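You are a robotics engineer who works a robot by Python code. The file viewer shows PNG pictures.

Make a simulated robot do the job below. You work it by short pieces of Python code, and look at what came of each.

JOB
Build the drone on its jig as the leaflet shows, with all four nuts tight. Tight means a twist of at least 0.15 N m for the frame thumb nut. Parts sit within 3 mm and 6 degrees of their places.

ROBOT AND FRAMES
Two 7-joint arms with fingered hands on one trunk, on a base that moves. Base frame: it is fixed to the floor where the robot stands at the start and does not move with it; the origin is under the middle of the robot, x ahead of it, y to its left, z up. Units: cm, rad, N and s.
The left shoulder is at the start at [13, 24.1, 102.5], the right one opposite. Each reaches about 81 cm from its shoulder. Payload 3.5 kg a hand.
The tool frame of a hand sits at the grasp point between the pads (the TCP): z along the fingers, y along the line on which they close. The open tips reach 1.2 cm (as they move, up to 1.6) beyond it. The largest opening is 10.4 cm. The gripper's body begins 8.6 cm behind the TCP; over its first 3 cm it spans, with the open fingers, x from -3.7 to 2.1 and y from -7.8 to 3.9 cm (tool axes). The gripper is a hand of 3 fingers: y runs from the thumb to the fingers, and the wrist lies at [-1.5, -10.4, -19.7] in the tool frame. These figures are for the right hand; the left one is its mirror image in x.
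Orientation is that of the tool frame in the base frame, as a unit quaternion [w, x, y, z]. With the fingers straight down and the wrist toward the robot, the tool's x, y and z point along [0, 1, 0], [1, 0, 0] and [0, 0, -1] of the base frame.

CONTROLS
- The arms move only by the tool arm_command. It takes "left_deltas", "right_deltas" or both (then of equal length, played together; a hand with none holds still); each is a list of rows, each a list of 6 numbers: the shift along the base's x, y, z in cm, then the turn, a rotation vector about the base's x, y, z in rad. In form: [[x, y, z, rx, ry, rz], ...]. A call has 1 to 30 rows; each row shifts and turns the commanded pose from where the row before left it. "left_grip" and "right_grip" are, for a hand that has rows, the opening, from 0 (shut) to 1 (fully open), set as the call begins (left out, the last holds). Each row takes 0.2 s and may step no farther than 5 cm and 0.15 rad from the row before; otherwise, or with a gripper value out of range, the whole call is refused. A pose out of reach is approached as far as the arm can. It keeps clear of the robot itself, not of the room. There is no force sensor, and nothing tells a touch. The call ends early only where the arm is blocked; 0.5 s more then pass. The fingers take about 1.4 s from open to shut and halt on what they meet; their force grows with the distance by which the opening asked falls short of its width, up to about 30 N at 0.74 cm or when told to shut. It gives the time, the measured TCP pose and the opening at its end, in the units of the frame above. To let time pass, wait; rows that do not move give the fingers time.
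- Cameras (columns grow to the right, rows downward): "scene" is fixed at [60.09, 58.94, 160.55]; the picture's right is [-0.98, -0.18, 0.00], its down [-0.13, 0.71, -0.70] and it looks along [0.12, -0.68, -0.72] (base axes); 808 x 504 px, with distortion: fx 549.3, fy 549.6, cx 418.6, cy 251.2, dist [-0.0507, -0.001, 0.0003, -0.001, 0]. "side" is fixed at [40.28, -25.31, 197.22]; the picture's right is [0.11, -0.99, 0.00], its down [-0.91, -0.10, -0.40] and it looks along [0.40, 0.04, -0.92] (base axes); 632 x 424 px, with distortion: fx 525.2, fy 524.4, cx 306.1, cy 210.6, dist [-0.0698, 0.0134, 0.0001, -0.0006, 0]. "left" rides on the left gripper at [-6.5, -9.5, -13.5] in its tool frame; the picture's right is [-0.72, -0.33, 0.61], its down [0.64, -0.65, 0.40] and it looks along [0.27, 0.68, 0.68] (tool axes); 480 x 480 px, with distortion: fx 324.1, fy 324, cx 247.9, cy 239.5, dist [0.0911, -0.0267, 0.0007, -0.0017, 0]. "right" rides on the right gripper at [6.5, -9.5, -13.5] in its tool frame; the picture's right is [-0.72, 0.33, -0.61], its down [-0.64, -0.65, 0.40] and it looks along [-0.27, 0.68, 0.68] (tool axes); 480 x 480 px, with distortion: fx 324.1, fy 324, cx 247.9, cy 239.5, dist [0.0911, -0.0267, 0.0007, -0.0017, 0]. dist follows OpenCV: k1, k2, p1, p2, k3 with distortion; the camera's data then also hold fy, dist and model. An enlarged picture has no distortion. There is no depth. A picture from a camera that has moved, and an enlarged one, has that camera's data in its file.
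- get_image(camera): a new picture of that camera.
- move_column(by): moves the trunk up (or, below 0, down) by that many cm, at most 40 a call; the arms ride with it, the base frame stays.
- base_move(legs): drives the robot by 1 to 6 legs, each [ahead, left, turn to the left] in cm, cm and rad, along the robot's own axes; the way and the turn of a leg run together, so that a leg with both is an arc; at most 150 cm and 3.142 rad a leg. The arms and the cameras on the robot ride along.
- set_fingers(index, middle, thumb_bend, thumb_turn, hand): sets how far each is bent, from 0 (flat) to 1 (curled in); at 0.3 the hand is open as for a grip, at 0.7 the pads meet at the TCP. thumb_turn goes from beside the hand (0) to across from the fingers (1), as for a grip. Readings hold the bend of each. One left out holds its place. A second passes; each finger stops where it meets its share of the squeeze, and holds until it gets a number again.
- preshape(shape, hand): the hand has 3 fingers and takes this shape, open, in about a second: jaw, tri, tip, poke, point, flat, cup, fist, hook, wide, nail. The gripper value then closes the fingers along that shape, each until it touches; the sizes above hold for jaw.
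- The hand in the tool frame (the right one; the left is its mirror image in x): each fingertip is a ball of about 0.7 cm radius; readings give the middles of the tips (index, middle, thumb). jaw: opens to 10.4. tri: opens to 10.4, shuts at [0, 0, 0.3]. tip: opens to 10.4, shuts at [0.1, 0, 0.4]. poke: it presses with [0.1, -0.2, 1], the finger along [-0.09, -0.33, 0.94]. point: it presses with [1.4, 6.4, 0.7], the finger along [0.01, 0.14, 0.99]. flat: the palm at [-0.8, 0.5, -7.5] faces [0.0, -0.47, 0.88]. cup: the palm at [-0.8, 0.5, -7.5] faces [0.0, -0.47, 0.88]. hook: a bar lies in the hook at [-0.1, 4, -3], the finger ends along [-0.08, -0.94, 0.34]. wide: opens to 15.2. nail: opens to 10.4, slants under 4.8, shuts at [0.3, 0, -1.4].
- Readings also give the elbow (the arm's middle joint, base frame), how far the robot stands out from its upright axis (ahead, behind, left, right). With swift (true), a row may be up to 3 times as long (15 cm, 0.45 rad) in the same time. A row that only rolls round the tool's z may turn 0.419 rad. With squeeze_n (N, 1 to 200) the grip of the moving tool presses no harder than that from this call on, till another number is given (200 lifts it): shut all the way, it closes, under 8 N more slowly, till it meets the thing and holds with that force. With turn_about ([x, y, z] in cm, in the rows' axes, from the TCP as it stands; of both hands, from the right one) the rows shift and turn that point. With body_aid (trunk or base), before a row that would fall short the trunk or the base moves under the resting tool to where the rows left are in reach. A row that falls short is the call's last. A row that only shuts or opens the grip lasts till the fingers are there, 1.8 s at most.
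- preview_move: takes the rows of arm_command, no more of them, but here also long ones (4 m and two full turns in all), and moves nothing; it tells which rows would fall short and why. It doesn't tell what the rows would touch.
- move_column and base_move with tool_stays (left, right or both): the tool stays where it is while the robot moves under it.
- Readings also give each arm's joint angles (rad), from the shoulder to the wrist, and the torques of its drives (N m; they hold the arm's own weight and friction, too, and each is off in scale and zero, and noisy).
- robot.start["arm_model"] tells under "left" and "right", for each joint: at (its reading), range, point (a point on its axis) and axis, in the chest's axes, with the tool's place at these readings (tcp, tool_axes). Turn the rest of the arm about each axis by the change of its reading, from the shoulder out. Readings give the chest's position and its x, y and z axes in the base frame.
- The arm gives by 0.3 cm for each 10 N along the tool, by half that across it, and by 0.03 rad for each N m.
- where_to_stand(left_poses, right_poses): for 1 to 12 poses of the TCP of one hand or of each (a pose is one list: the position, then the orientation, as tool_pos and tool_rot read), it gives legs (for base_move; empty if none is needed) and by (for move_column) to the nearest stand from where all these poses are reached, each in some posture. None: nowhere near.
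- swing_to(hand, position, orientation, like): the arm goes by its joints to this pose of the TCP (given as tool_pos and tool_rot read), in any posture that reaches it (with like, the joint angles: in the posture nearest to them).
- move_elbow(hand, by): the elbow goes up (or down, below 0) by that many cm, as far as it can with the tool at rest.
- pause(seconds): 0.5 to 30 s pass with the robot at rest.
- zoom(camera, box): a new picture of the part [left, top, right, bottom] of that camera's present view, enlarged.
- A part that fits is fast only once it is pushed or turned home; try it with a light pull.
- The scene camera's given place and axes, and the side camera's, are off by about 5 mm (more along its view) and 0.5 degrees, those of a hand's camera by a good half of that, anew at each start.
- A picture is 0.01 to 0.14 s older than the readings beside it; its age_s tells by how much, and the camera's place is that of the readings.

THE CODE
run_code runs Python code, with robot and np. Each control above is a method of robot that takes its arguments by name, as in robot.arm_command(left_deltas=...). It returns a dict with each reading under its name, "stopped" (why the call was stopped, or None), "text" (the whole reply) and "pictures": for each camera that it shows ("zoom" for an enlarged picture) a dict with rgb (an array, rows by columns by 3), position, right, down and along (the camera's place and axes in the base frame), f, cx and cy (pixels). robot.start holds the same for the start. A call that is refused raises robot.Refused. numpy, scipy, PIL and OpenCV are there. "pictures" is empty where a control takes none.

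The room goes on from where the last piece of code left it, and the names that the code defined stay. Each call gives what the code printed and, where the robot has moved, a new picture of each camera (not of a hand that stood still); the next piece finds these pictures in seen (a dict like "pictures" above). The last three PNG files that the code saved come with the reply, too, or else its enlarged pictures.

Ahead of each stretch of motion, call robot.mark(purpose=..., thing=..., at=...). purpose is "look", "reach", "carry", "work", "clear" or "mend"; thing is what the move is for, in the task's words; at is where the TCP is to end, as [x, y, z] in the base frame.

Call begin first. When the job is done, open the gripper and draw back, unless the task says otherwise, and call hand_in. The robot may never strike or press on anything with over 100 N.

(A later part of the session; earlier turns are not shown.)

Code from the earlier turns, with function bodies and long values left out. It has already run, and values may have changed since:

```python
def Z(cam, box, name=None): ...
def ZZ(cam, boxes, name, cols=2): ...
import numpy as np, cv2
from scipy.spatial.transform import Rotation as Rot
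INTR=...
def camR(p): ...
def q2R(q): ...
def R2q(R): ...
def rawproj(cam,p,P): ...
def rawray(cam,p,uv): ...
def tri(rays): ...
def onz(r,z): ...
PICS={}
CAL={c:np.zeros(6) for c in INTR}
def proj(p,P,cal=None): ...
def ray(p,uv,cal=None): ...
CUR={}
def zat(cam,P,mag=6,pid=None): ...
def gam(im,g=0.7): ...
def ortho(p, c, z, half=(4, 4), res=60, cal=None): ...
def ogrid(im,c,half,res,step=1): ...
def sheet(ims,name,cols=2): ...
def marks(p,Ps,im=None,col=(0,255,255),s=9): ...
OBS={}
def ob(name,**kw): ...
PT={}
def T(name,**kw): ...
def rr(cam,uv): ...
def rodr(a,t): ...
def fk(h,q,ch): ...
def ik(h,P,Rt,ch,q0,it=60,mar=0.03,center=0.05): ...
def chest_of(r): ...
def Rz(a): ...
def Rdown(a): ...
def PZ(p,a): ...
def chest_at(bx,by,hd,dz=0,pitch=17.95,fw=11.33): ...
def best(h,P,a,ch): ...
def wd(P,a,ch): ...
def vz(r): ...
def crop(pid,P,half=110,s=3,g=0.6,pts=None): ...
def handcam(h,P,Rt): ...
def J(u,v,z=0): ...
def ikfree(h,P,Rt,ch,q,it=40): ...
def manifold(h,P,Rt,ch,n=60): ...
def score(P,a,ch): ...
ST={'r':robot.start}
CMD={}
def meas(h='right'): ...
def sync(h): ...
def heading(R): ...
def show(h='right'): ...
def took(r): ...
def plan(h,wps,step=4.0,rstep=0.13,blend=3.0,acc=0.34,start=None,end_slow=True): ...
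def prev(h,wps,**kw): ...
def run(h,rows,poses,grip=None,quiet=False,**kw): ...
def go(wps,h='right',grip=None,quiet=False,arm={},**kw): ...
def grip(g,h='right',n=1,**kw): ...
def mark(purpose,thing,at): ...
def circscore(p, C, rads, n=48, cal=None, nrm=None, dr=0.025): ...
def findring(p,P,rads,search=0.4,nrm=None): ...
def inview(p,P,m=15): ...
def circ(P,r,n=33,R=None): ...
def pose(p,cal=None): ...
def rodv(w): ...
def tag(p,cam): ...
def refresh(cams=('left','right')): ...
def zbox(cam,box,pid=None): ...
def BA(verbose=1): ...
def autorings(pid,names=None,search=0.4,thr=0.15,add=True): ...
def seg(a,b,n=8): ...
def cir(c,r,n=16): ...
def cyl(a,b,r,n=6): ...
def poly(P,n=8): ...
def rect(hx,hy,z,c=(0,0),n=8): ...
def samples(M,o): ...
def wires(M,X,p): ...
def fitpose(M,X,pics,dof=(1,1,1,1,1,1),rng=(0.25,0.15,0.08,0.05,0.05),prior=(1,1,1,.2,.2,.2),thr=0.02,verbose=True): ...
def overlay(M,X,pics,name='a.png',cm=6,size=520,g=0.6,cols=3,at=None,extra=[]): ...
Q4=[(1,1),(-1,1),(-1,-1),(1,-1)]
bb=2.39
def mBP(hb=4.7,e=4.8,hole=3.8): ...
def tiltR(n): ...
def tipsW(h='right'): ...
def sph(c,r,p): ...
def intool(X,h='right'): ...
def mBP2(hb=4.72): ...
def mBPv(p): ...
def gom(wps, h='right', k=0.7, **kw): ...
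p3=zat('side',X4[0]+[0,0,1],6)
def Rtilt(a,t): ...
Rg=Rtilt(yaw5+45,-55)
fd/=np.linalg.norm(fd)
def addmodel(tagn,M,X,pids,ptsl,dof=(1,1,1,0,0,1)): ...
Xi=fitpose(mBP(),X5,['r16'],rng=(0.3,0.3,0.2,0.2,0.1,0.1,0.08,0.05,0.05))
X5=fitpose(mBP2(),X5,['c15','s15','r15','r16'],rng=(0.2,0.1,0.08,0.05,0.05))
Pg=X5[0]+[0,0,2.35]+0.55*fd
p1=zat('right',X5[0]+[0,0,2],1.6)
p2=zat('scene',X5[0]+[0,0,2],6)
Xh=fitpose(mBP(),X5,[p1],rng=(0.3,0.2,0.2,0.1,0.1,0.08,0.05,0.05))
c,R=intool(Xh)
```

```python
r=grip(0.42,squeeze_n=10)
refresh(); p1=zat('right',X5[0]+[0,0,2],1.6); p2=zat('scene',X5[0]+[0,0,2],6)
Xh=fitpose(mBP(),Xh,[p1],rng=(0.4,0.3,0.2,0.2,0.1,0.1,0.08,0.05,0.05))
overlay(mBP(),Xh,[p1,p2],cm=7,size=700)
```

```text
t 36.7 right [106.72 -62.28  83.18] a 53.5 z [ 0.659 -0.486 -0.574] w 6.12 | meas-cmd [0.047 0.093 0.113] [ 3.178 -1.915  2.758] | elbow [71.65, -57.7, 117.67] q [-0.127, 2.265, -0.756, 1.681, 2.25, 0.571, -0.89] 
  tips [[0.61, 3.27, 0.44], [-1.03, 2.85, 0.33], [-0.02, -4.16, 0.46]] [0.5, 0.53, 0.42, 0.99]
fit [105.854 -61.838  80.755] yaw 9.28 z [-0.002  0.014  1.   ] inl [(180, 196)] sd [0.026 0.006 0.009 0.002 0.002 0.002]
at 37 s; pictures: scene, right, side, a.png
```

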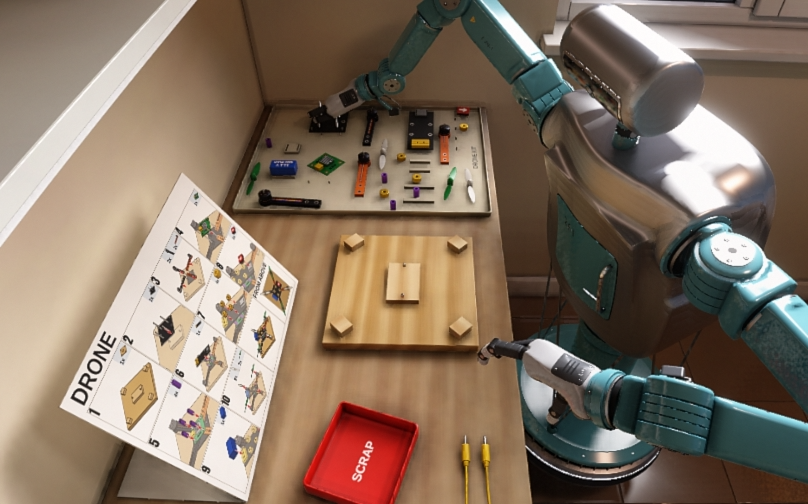

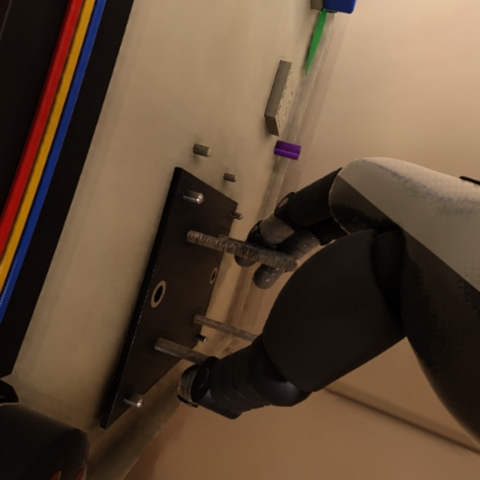

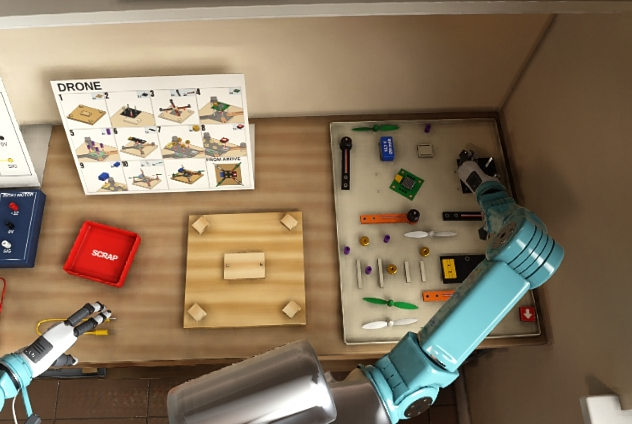

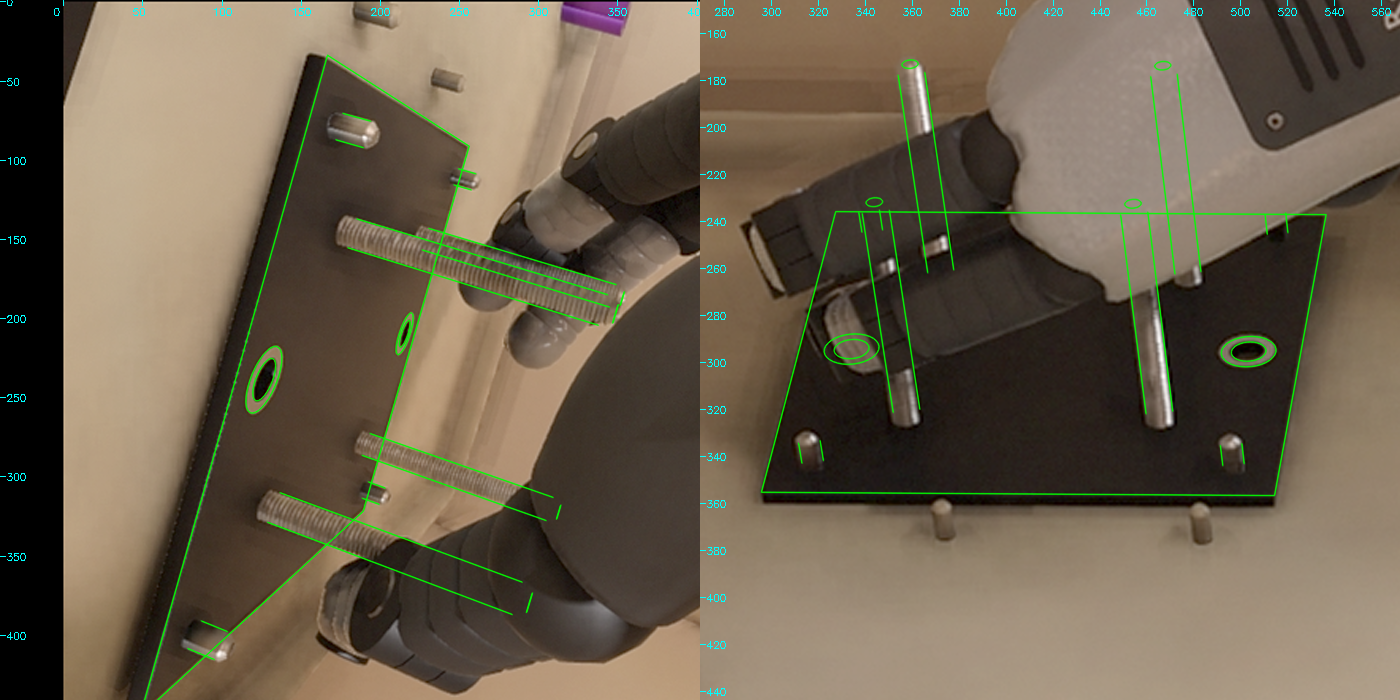

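```python
Hbp=intool(Xh)
def held(H,h='right'):
    p,R=meas(h); return p+R@H[0],R@H[1]
P,Rc=CMD['right']; mark('carry','base plate',J(0,0,2.6)); go([(P+[0,0,4.5],Rc)],step=1.5)
refresh(); Xp=held(Hbp); p1=zat('right',Xp[0]+[0,0,2],1.6); p2=zat('scene',Xp[0]+[0,0,2],6)
Xh=fitpose(mBP(),Xp,[p1],rng=(0.4,0.3,0.2,0.2,0.1,0.1,0.08,0.05,0.05)); print(Hbp[0],intool(Xh)[0])
overlay(mBP(),Xh,[p1,p2],cm=7,size=500)
```

```text
t 38.1 right [106.71 -62.21  87.45] a 53.4 z [ 0.658 -0.489 -0.573] w 5.81 | meas-cmd [ 0.037  0.163 -0.117] [-0.189 -0.797  1.004] | elbow [69.88, -57.39, 120.33] q [-0.007, 2.337, -0.806, 1.702, 2.169, 0.483, -0.799] 
fit [105.975 -61.789  84.967] yaw 10.79 z [-0.017  0.007  1.   ] inl [(155, 180)] sd [0.025 0.006 0.009 0.002 0.002 0.002]
[ 2.536 -0.17   0.605] [ 2.517 -0.103  0.733]
at 38 s; pictures: scene, right, side, a.png
```

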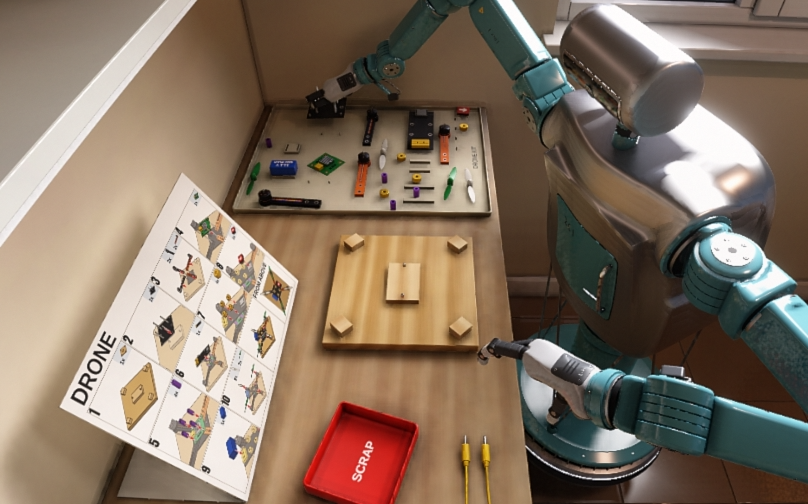

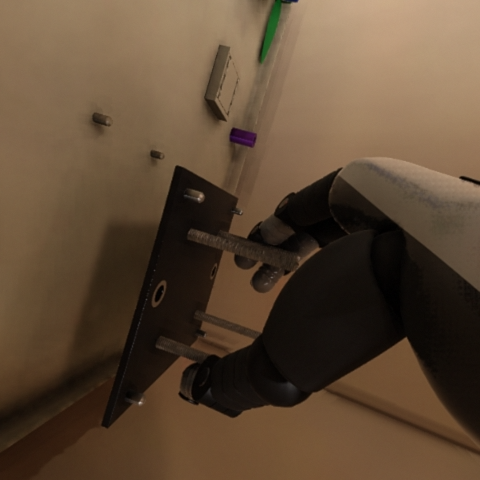

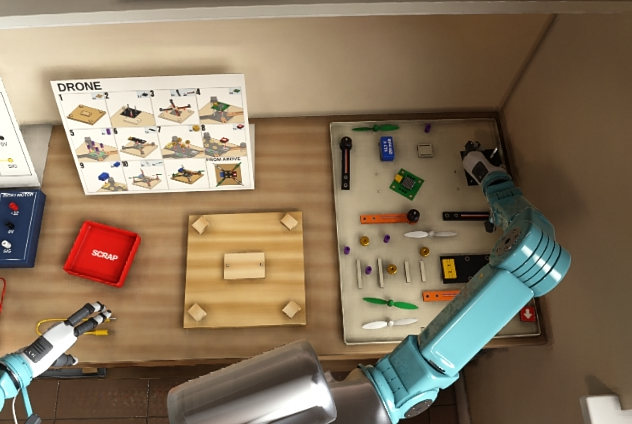

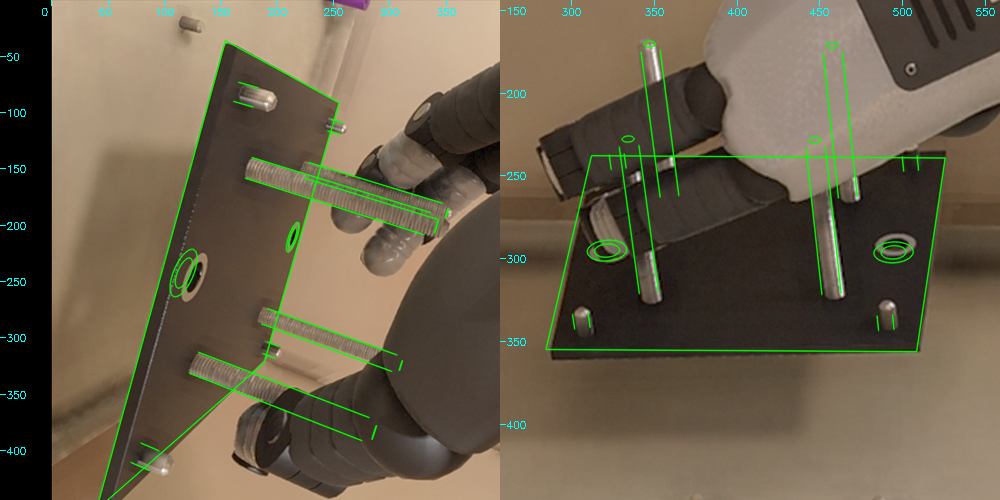

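```python
lib8 = r'''
def edgescore(M,X,pics):
    tot=0
    for p in pics:
        p=PICS[p] if isinstance(p,str) else p; c,R=X; o=pose(p)[0]
        Pl,Tl=samples(M(p) if callable(M) else M,R.T@(o-c)); P=Pl@R.T+c; uv=proj(p,P); t=proj(p,P+1e-3*Tl@R.T)-uv; t/=np.linalg.norm(t,axis=1)[:,None]; n=np.c_[-t[:,1],t[:,0]]
        g=(uv[:,None,:]+np.array([-1.3,1.3])[None,:,None]*n[:,None,:]).astype(np.float32); v=cv2.remap(p['_f'],g[...,0],g[...,1],cv2.INTER_LINEAR,borderMode=cv2.BORDER_REPLICATE)
        tot+=np.minimum(np.linalg.norm(v[:,0]-v[:,1],axis=1),0.2).mean()
    return tot/len(pics)
def fitms(M,X,pics,n=12,sp=0.2,sr=0.02,dof=(1,1,1,1,1,1),seed=0,quiet=False,**kw):
    rg=np.random.default_rng(seed); best=None; kw.setdefault('rng',(0.3,0.2,0.12,0.08,0.05,0.05)); dof=np.array(dof)
    for i in range(n):
        d=rg.normal(size=6)*np.r_[[sp]*3,[sr]*3]*dof*(i>0)
        try: Y=fitpose(M,(X[0]+d[:3],rodv(d[3:])@X[1]),pics,dof=dof,verbose=False,**kw)
        except Exception as e: continue
        s=edgescore(M,Y,pics)
        if best is None or s>best[0]: best=(s,Y)
    kw['rng']=(0.06,0.05); Y=fitpose(M,best[1],pics,dof=dof,verbose=not quiet,**kw); return Y
def yawof(R): return np.degrees(np.arctan2(R[1,0],R[0,0]))
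def held(H,h='right'):
    p,R=meas(h); return p+R@H[0],R@H[1]
def toolfor(H,X):
    R=X[1]@H[1].T; return X[0]-R@H[0],R
'''
open('lib8.py','w').write(lib8); exec(lib8)
Xh=fitms(mBP2(),Xh,[p1,p2]); Hbp=intool(Xh); print(Hbp[0])
ims=overlay(mBP(),Xh,[p1,p2],None,cm=7,size=500)
def mJ():
    M=rect(4.55,2.97,0,n=12)
    for s in(1,-1): M+=[cyl((s*3.8,0,0.05),(s*3.8,0,0.45),0.3,4),cir((s*3.8,0,0.68),0.15,10)]
    return M
JC=np.mean([PT[n] for n in('pedFL','pedFR','pedNL','pedNR')],axis=0)
XJ=fitms(mJ(),(JC,Rz(-81.3)),['S_jig','C_jig','l4','l1'],dof=(1,1,1,0,0,1),sp=0.05)
ims+=overlay(mJ(),XJ,['S_jig','C_jig','l4','l1'],None,cm=6,size=500); sheet(ims,'a.png',3)
JC=XJ[0]; jy=yawof(XJ[1]); U=XJ[1][:,0]; V=XJ[1][:,1]; print(JC,U,V)
Xt=(JC+[0,0,0.3],Rz(jy+180)); Pp,Rp=toolfor(Hbp,Xt); print(Pp,heading(Rp))
P,Rc=CMD['right']; W=[(P+[-1,3,3.5],Rc),(Pp+[0,0,5.5],Rp),(Pp+[0,0,1.5],Rp)]
prev('right',W)
```

```text
fit [105.903 -61.781  85.12 ] yaw 10.89 z [0.016 0.009 1.   ] inl [(175, 196), (133, 140)] sd [0.009 0.006 0.006 0.003 0.002 0.002]
[ 2.427 -0.139  0.594]
fit [74.94  -7.578 83.214] yaw -81.41 z [0. 0. 1.] inl [(63, 83), (77, 84), (84, 84), (69, 81)] sd [0.007 0.006 0.007 0.002]
[74.94  -7.578 83.214] [ 0.149 -0.989  0.   ] [0.989 0.149 0.   ]
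[75.42  -6.827 85.852] 141.05662736915156
20 rows: every row is in reach
at 38 s; pictures: scene, side, a.png
```

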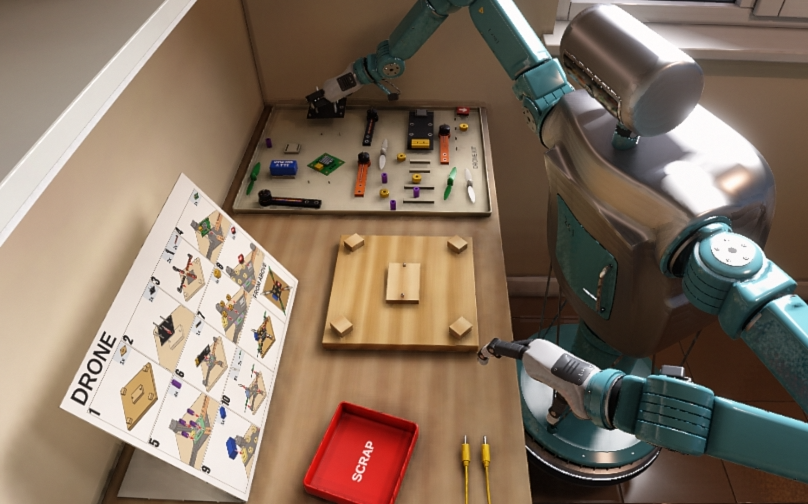

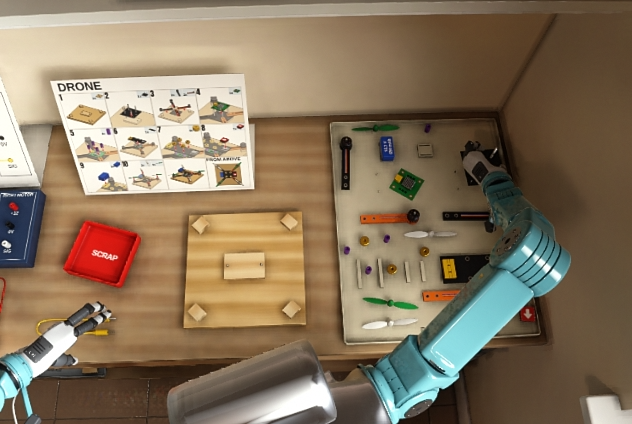

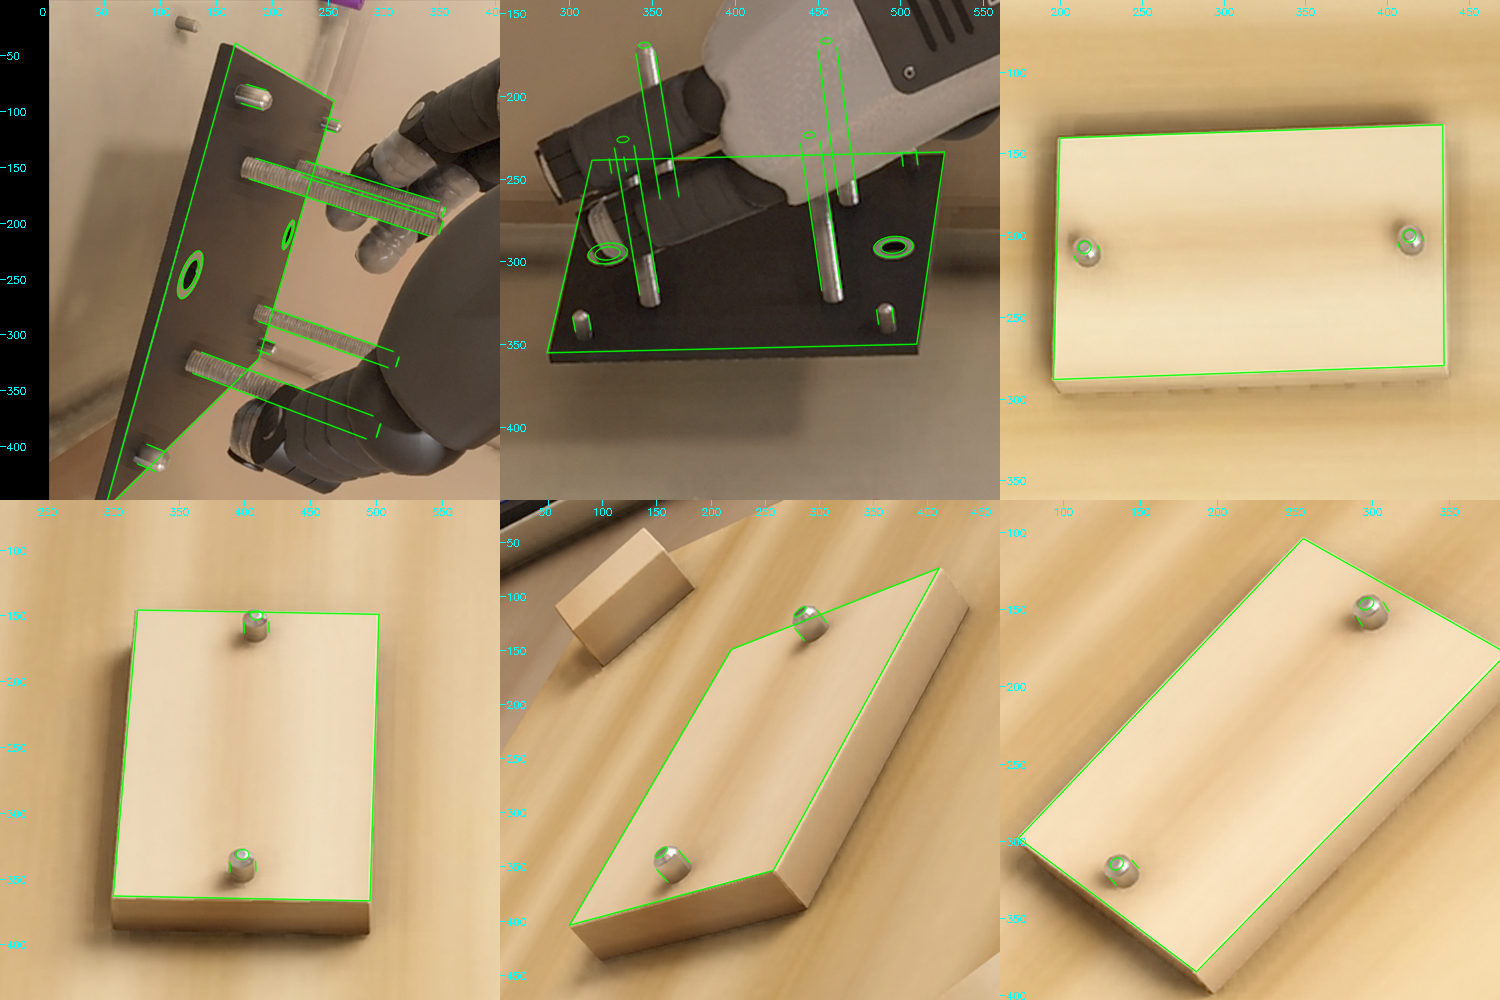

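```python
mark('carry','base plate',Pp)
go(W)
refresh(); 
LFIX={k:PICS['l4'][k] for k in ('position','right','down','along','shot')}
def zleft(P,mag=6,pid=None):
    p=zat('left',P,mag,pid); p.update(LFIX); p.pop('_R',None); return p
def views(P,cams='slcr',mr=1.7,ml=6):
    out=[]
    for c in cams: out.append({'s':lambda:zat('side',P,6),'c':lambda:zat('scene',P,6),'l':lambda:zleft(P,ml),'r':lambda:zat('right',P,mr)}[c]())
    return out
Xp=held(Hbp); vs=views(Xp[0]+[0,0,0.5],ml=4.5); print(CUR['left']['position'],LFIX['position'])
Xf=fitms(mBP2(),Xp,vs[:3]); Xr=fitms(mBP2(),Xp,vs[3:]); print('target',Xt[0],yawof(Xt[1]))
overlay(mBP(),Xf,vs,cm=7,size=640,cols=2,extra=[(mJ(),XJ)])
```

```text
t 42.6 right [75.33 -6.82 87.48] a 140.8 z [ 0.514  0.643 -0.568] w 5.24 | meas-cmd [-0.09   0.007  0.128] [-3.242 -1.389 -3.929] | elbow [76.53, -46.51, 118.12] q [-0.492, 2.477, 0.525, 2.335, 2.325, 0.321, -1.653] 
[ 38.    19.87 104.09] [ 37.99  19.89 104.11]
fit [74.787 -8.032 84.983] yaw 97.40 z [-0.009  0.048  0.999] inl [(106, 124), (132, 155), (168, 190)] sd [0.006 0.006 0.008 0.002 0.002 0.001]
fit [74.738 -7.972 85.136] yaw 97.46 z [-0.011  0.003  1.   ] inl [(169, 190)] sd [0.007 0.023 0.008 0.002 0.003 0.002]
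target [74.94  -7.578 83.514] 98.59206836505572
at 43 s; pictures: scene, right, side, a.png
```

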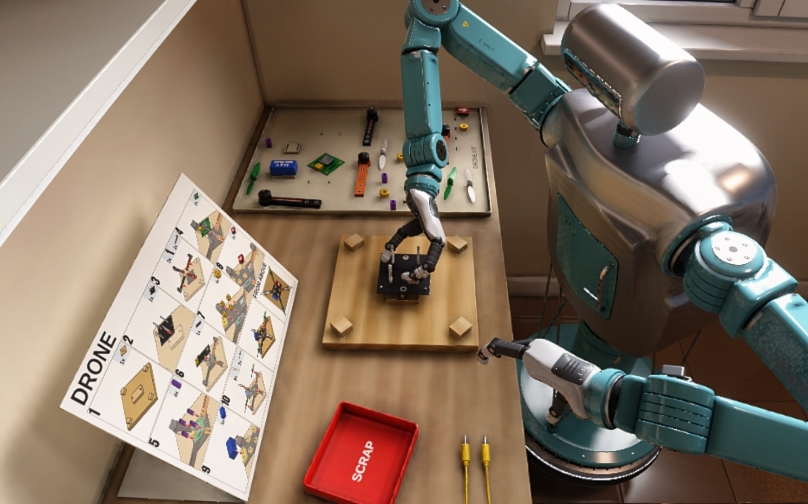

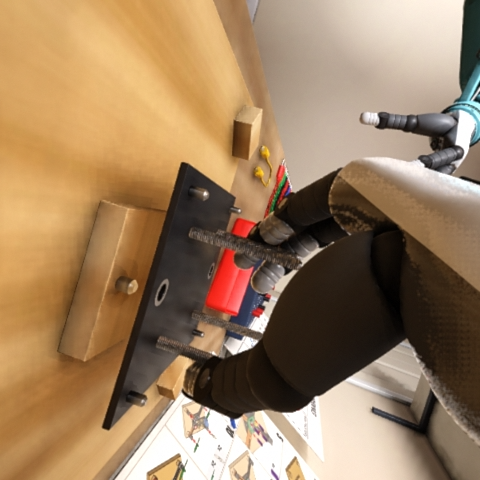

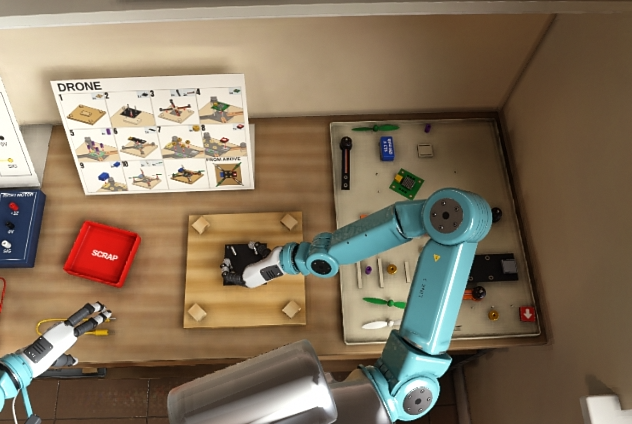

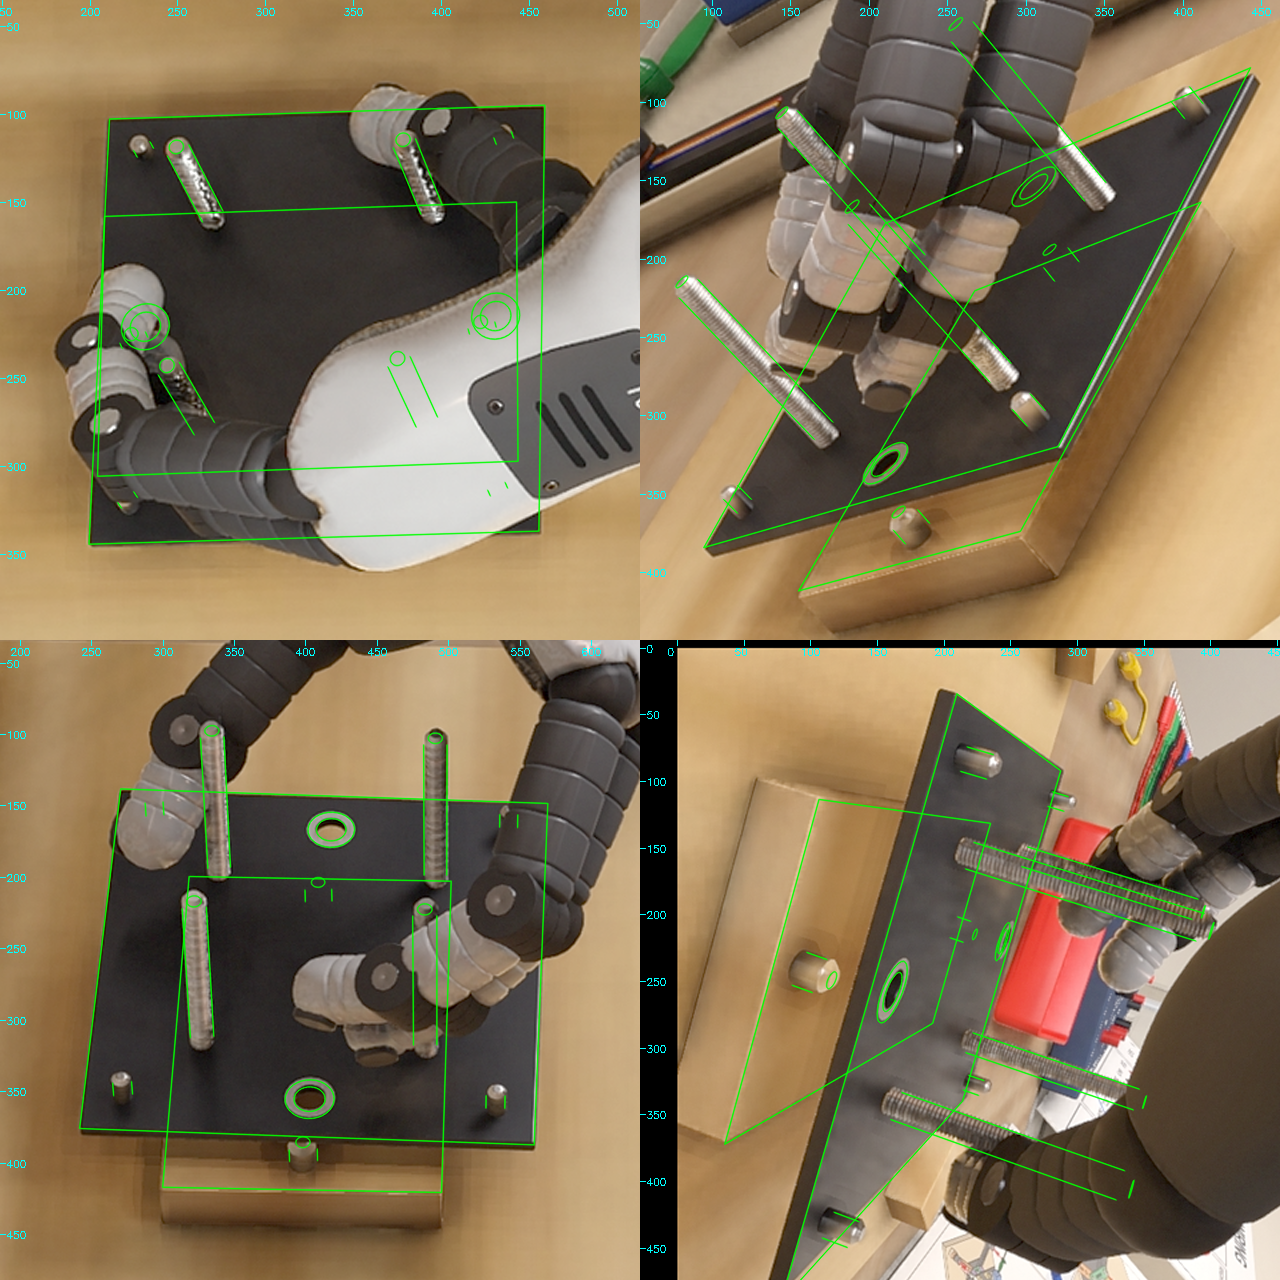

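```python
def mBlk(hx=1.35,hy=1.1,h=1.5):
    M=rect(hx,hy,0,n=6)
    return M
zb1=zbox('side',[175,205,325,335]); 
BL={}
for a,b in Q4:
    X0=(J(a*10.6,b*10.6,0.3),Rz(jy+np.degrees(np.arctan2(b,a))))
    ps=[zat('side',X0[0],6),zat('scene',X0[0],6)]
    BL[a,b]=fitms(mBlk(),X0,ps,dof=(1,1,1,0,0,1),n=6); print(XJ[1].T@(BL[a,b][0]-JC))
    if (a,b)==(-1,-1): ims=overlay(mBlk(),BL[a,b],ps+[zleft(X0[0])],None,cm=3,size=400)
    if (a,b)==(1,-1): ims+=overlay(mBlk(),BL[a,b],ps+[zleft(X0[0])],None,cm=3,size=400)
sheet(ims,'a.png',3)
```

```text
fit [ 87.144 -15.945  83.533] yaw -35.73 z [0. 0. 1.] inl [(12, 12), (12, 12)] sd [0.022 0.024 0.035 0.019]
[10.097 10.817  0.319]
fit [83.24   4.518 83.529] yaw 54.08 z [0. 0. 1.] inl [(12, 13), (12, 12)] sd [0.019 0.019 0.034 0.017]
[-10.721  10.014   0.316]
fit [63.398  1.488 83.505] yaw 144.15 z [0. 0. 1.] inl [(12, 12), (12, 12)] sd [0.017 0.019 0.034 0.017]
[-10.688 -10.059   0.291]
fit [ 65.76  -19.202  83.534] yaw -125.81 z [0. 0. 1.] inl [(12, 14), (12, 12)] sd [0.019 0.022 0.034 0.018]
[ 10.122 -10.814   0.32 ]
at 43 s; pictures: a.png
```

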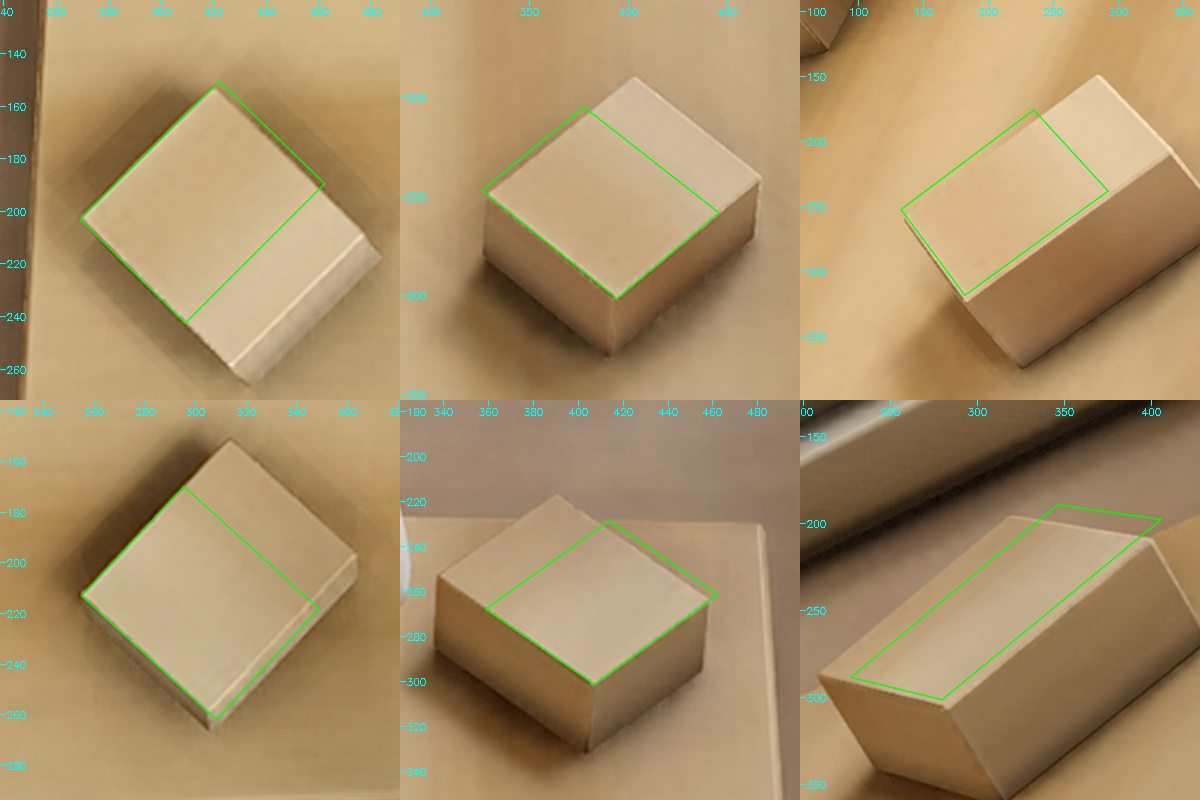

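```python
lib9 = r'''
def boxedges(o,c,h,yaw=0,n=6,bottom=True):
    R=Rz(yaw); c=np.array(c,float); h=np.array(h,float); ol=R.T@(o-c); out=[]
    for ax in range(3):
        i,j=[k for k in range(3) if k!=ax]
        for si in(1,-1):
            for sj in(1,-1):
                if si*ol[i]>h[i] or sj*ol[j]>h[j]:
                    a=np.zeros(3);a[i]=si*h[i];a[j]=sj*h[j];b=a.copy();a[ax]=-h[ax];b[ax]=h[ax]
                    if not bottom and ax!=2 and a[2]<0: continue
                    out.append(seg(c+R@a,c+R@b,max(2,int(n*h[ax]/h.max()))))
    return out
def local(p,X): return X[1].T@(pose(p)[0]-X[0])
def mJig(p):
    o=local(p,XJ); M=boxedges(o,(0,0,-0.6),(4.55,2.97,0.6),0,14)
    for a,b in Q4: M+=boxedges(o,(a*10.32,b*10.32,-0.45),(1.3,1.5,0.75),np.degrees(np.arctan2(b,a)),6)
    return M+JEXTRA
JEXTRA=[]
def setpose(p,o,R):
    p['shot']=None; c=CAL[p['cam']]; p['_R']=R@rodv(c[3:]).T; p['_o']=o-p['_R']@c[:3]
def register(ps,M=None,X=None,prior=(.12,.12,.12,.004,.004,.004),n=4,quiet=False):
    # moves the camera of the pictures ps (one shot) so that the known thing X fits
    M=M or mJig; X=X or XJ
    Y=fitms(M,X,ps,n=n,sp=0.1,sr=0.002,prior=prior,rng=(0.25,0.15,0.08,0.05),quiet=True)
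    D=X[1]@Y[1].T
    for p in ps: o,R=pose(p); setpose(p,X[0]+D@(o-Y[0]),D@R)
    if not quiet: print('reg',ps[0]['cam'],X[0]-Y[0],Rot.from_matrix(D).as_rotvec()*1000,'score %.3f'%edgescore(M,X,ps))
'''
open('lib9.py','w').write(lib9); exec(lib9)
Y=fitpose(mJig,XJ,[zb1,zbox('scene',[315,225,490,360])],dof=(1,1,1,0,0,1),rng=(0.15,0.08,0.05))
lw=zleft(JC,2.2); register([vs[1],lw]); rw=zbox('right',[0,0,480,480]); register([vs[3],rw])
Xf=fitms(mBP2(),Xf,vs,sp=0.08); print('target',Xt[0],yawof(Xt[1]))
ims=overlay(mBP(),Xf,vs,None,cm=7,size=500,extra=[(mJig,XJ)])+overlay(mJig,XJ,[lw,rw],None,cm=15,size=500); sheet(ims,'a.png',3)
```

```text
fit [74.918 -7.449 83.25 ] yaw -81.38 z [0. 0. 1.] inl [(106, 150), (129, 167)] sd [0.009 0.012 0.019 0.001]
reg left [ 0.409 -0.367 -0.167] [ 0.698 -1.889 -0.532] score 0.076
reg right [ 0.062  0.06  -0.033] [ 2.571 -3.798  1.696] score 0.067
fit [74.775 -8.042 85.01 ] yaw 97.63 z [-0.007  0.038  0.999] inl [(106, 126), (125, 154), (186, 208), (169, 196)] sd [0.004 0.005 0.004 0.001 0.002 0.001]
target [74.94  -7.578 83.514] 98.59206836505572
at 43 s; pictures: a.png
```

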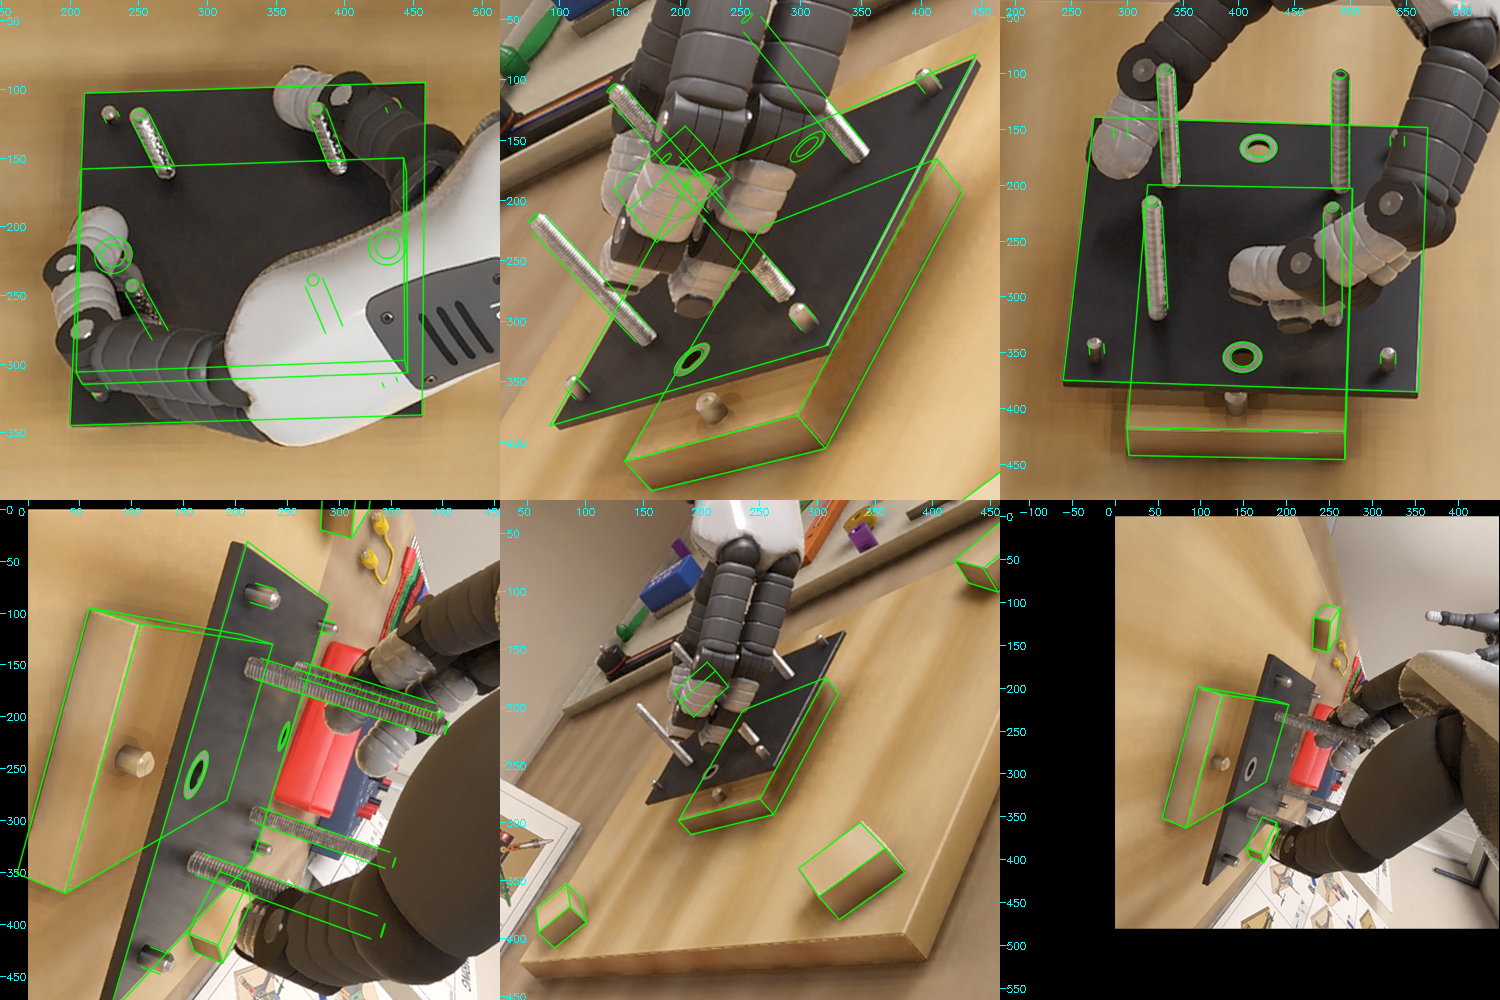

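```python
def shifted(Xn,Xg,h='right',k=1.0):
    P,R=CMD[h]; D=rodv(k*Rot.from_matrix(Xg[1]@Xn[1].T).as_rotvec()); return Xg[0]+D@(P-Xn[0]),D@R
Xg=(Xt[0]+[0,0,0.9],Xt[1])
go([shifted(Xf,Xg)],step=1)
refresh(); vs=views(Xg[0]+[0,0,0.5],ml=4.5); lw=zleft(JC,2.2); register([vs[1],lw],prior=(.05,.05,.05,.002,.002,.002))
Xf=fitms(mBP2(),Xg,vs[:3],sp=0.1); print('err',Xf[0]-Xg[0],yawof(Xf[1])-yawof(Xg[1]))
overlay(mBP(),Xf,vs[:3],cm=7,size=500,extra=[(mJ(),XJ)])
```

```text
t 43.4 right [75.48 -6.62 86.78] a 141.8 z [ 0.499  0.671 -0.549] w 5.26 | meas-cmd [-0.104 -0.179 -0.015] [-5.232 -1.17  -5.123] | elbow [77.61, -47.36, 116.04] q [-0.567, 2.424, 0.564, 2.311, 2.244, 0.312, -1.646] 
reg left [ 0.33  -0.251 -0.15 ] [2.005 0.358 1.226] score 0.073
fit [74.994 -7.699 84.411] yaw 98.24 z [0.013 0.004 1.   ] inl [(103, 128), (124, 155), (186, 201)] sd [0.006 0.006 0.008 0.002 0.002 0.001]
err [ 0.054 -0.121 -0.003] -0.3527192676843498
at 43 s; pictures: scene, right, side, a.png
```

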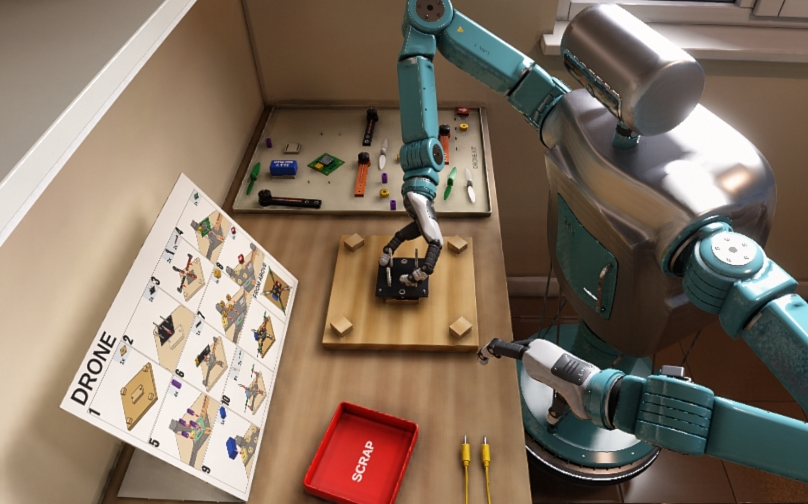

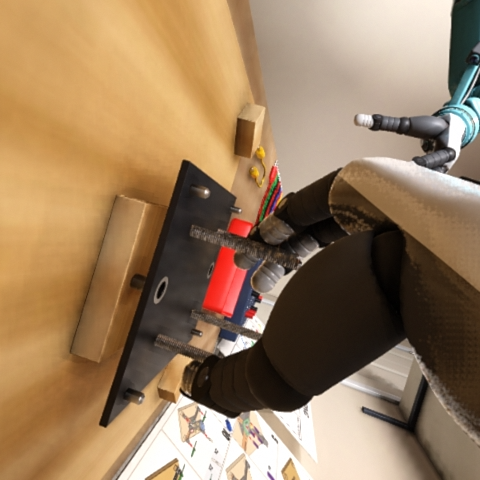

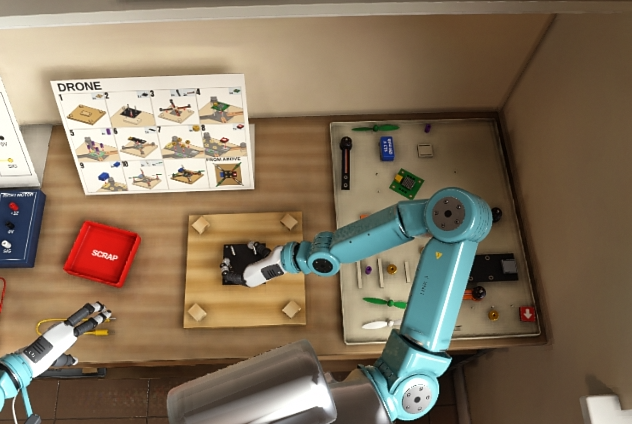

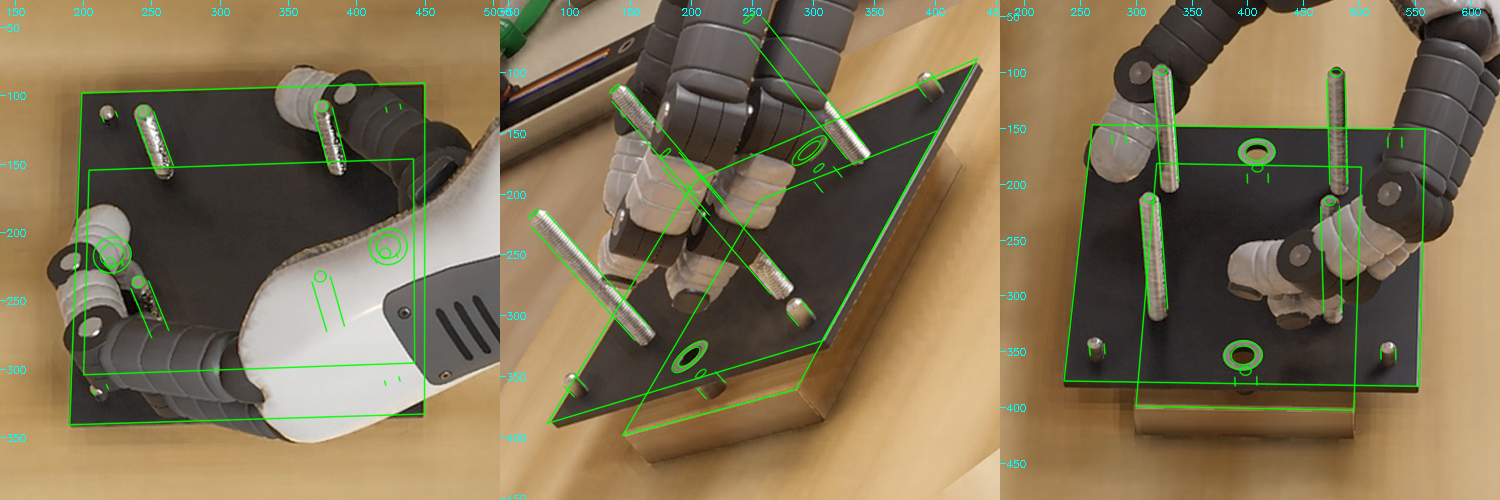

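```python
go([shifted(Xf,(Xt[0]+[0,0,0.7],Xt[1])),shifted(Xf,(Xt[0]+[0,0,-0.1],Xt[1]))],step=0.5,blend=0.1)
refresh(); vs=views(Xt[0]+[0,0,0.5],ml=4.5); lw=zleft(JC,2.2); register([vs[1],lw],prior=(.05,.05,.05,.002,.002,.002))
Xf=fitms(mBP2(),Xt,vs[:3],sp=0.15); print('err',Xf[0]-Xt[0],yawof(Xf[1])-yawof(Xt[1]))
sheet([crop(p,Xt[0],200,1.5) for p in vs],'a.png',2)
```

```text
t 44.7 right [75.55 -6.31 85.96] a 142.3 z [ 0.499  0.681 -0.536] w 5.26 | meas-cmd [0.058 0.017 0.149] [ 1.239  1.682 -3.268] | elbow [77.72, -46.7, 115.62] q [-0.602, 2.436, 0.56, 2.302, 2.224, 0.34, -1.658] 
reg left [ 0.1   -0.169  0.007] [-1.991  3.343 -1.63 ] score 0.070
fit [74.995 -7.529 83.545] yaw 98.70 z [0.005 0.001 1.   ] inl [(105, 132), (103, 148), (182, 202)] sd [0.006 0.006 0.008 0.002 0.002 0.001]
err [0.054 0.049 0.031] 0.10545890472779718
at 45 s; pictures: scene, right, side, a.png
```

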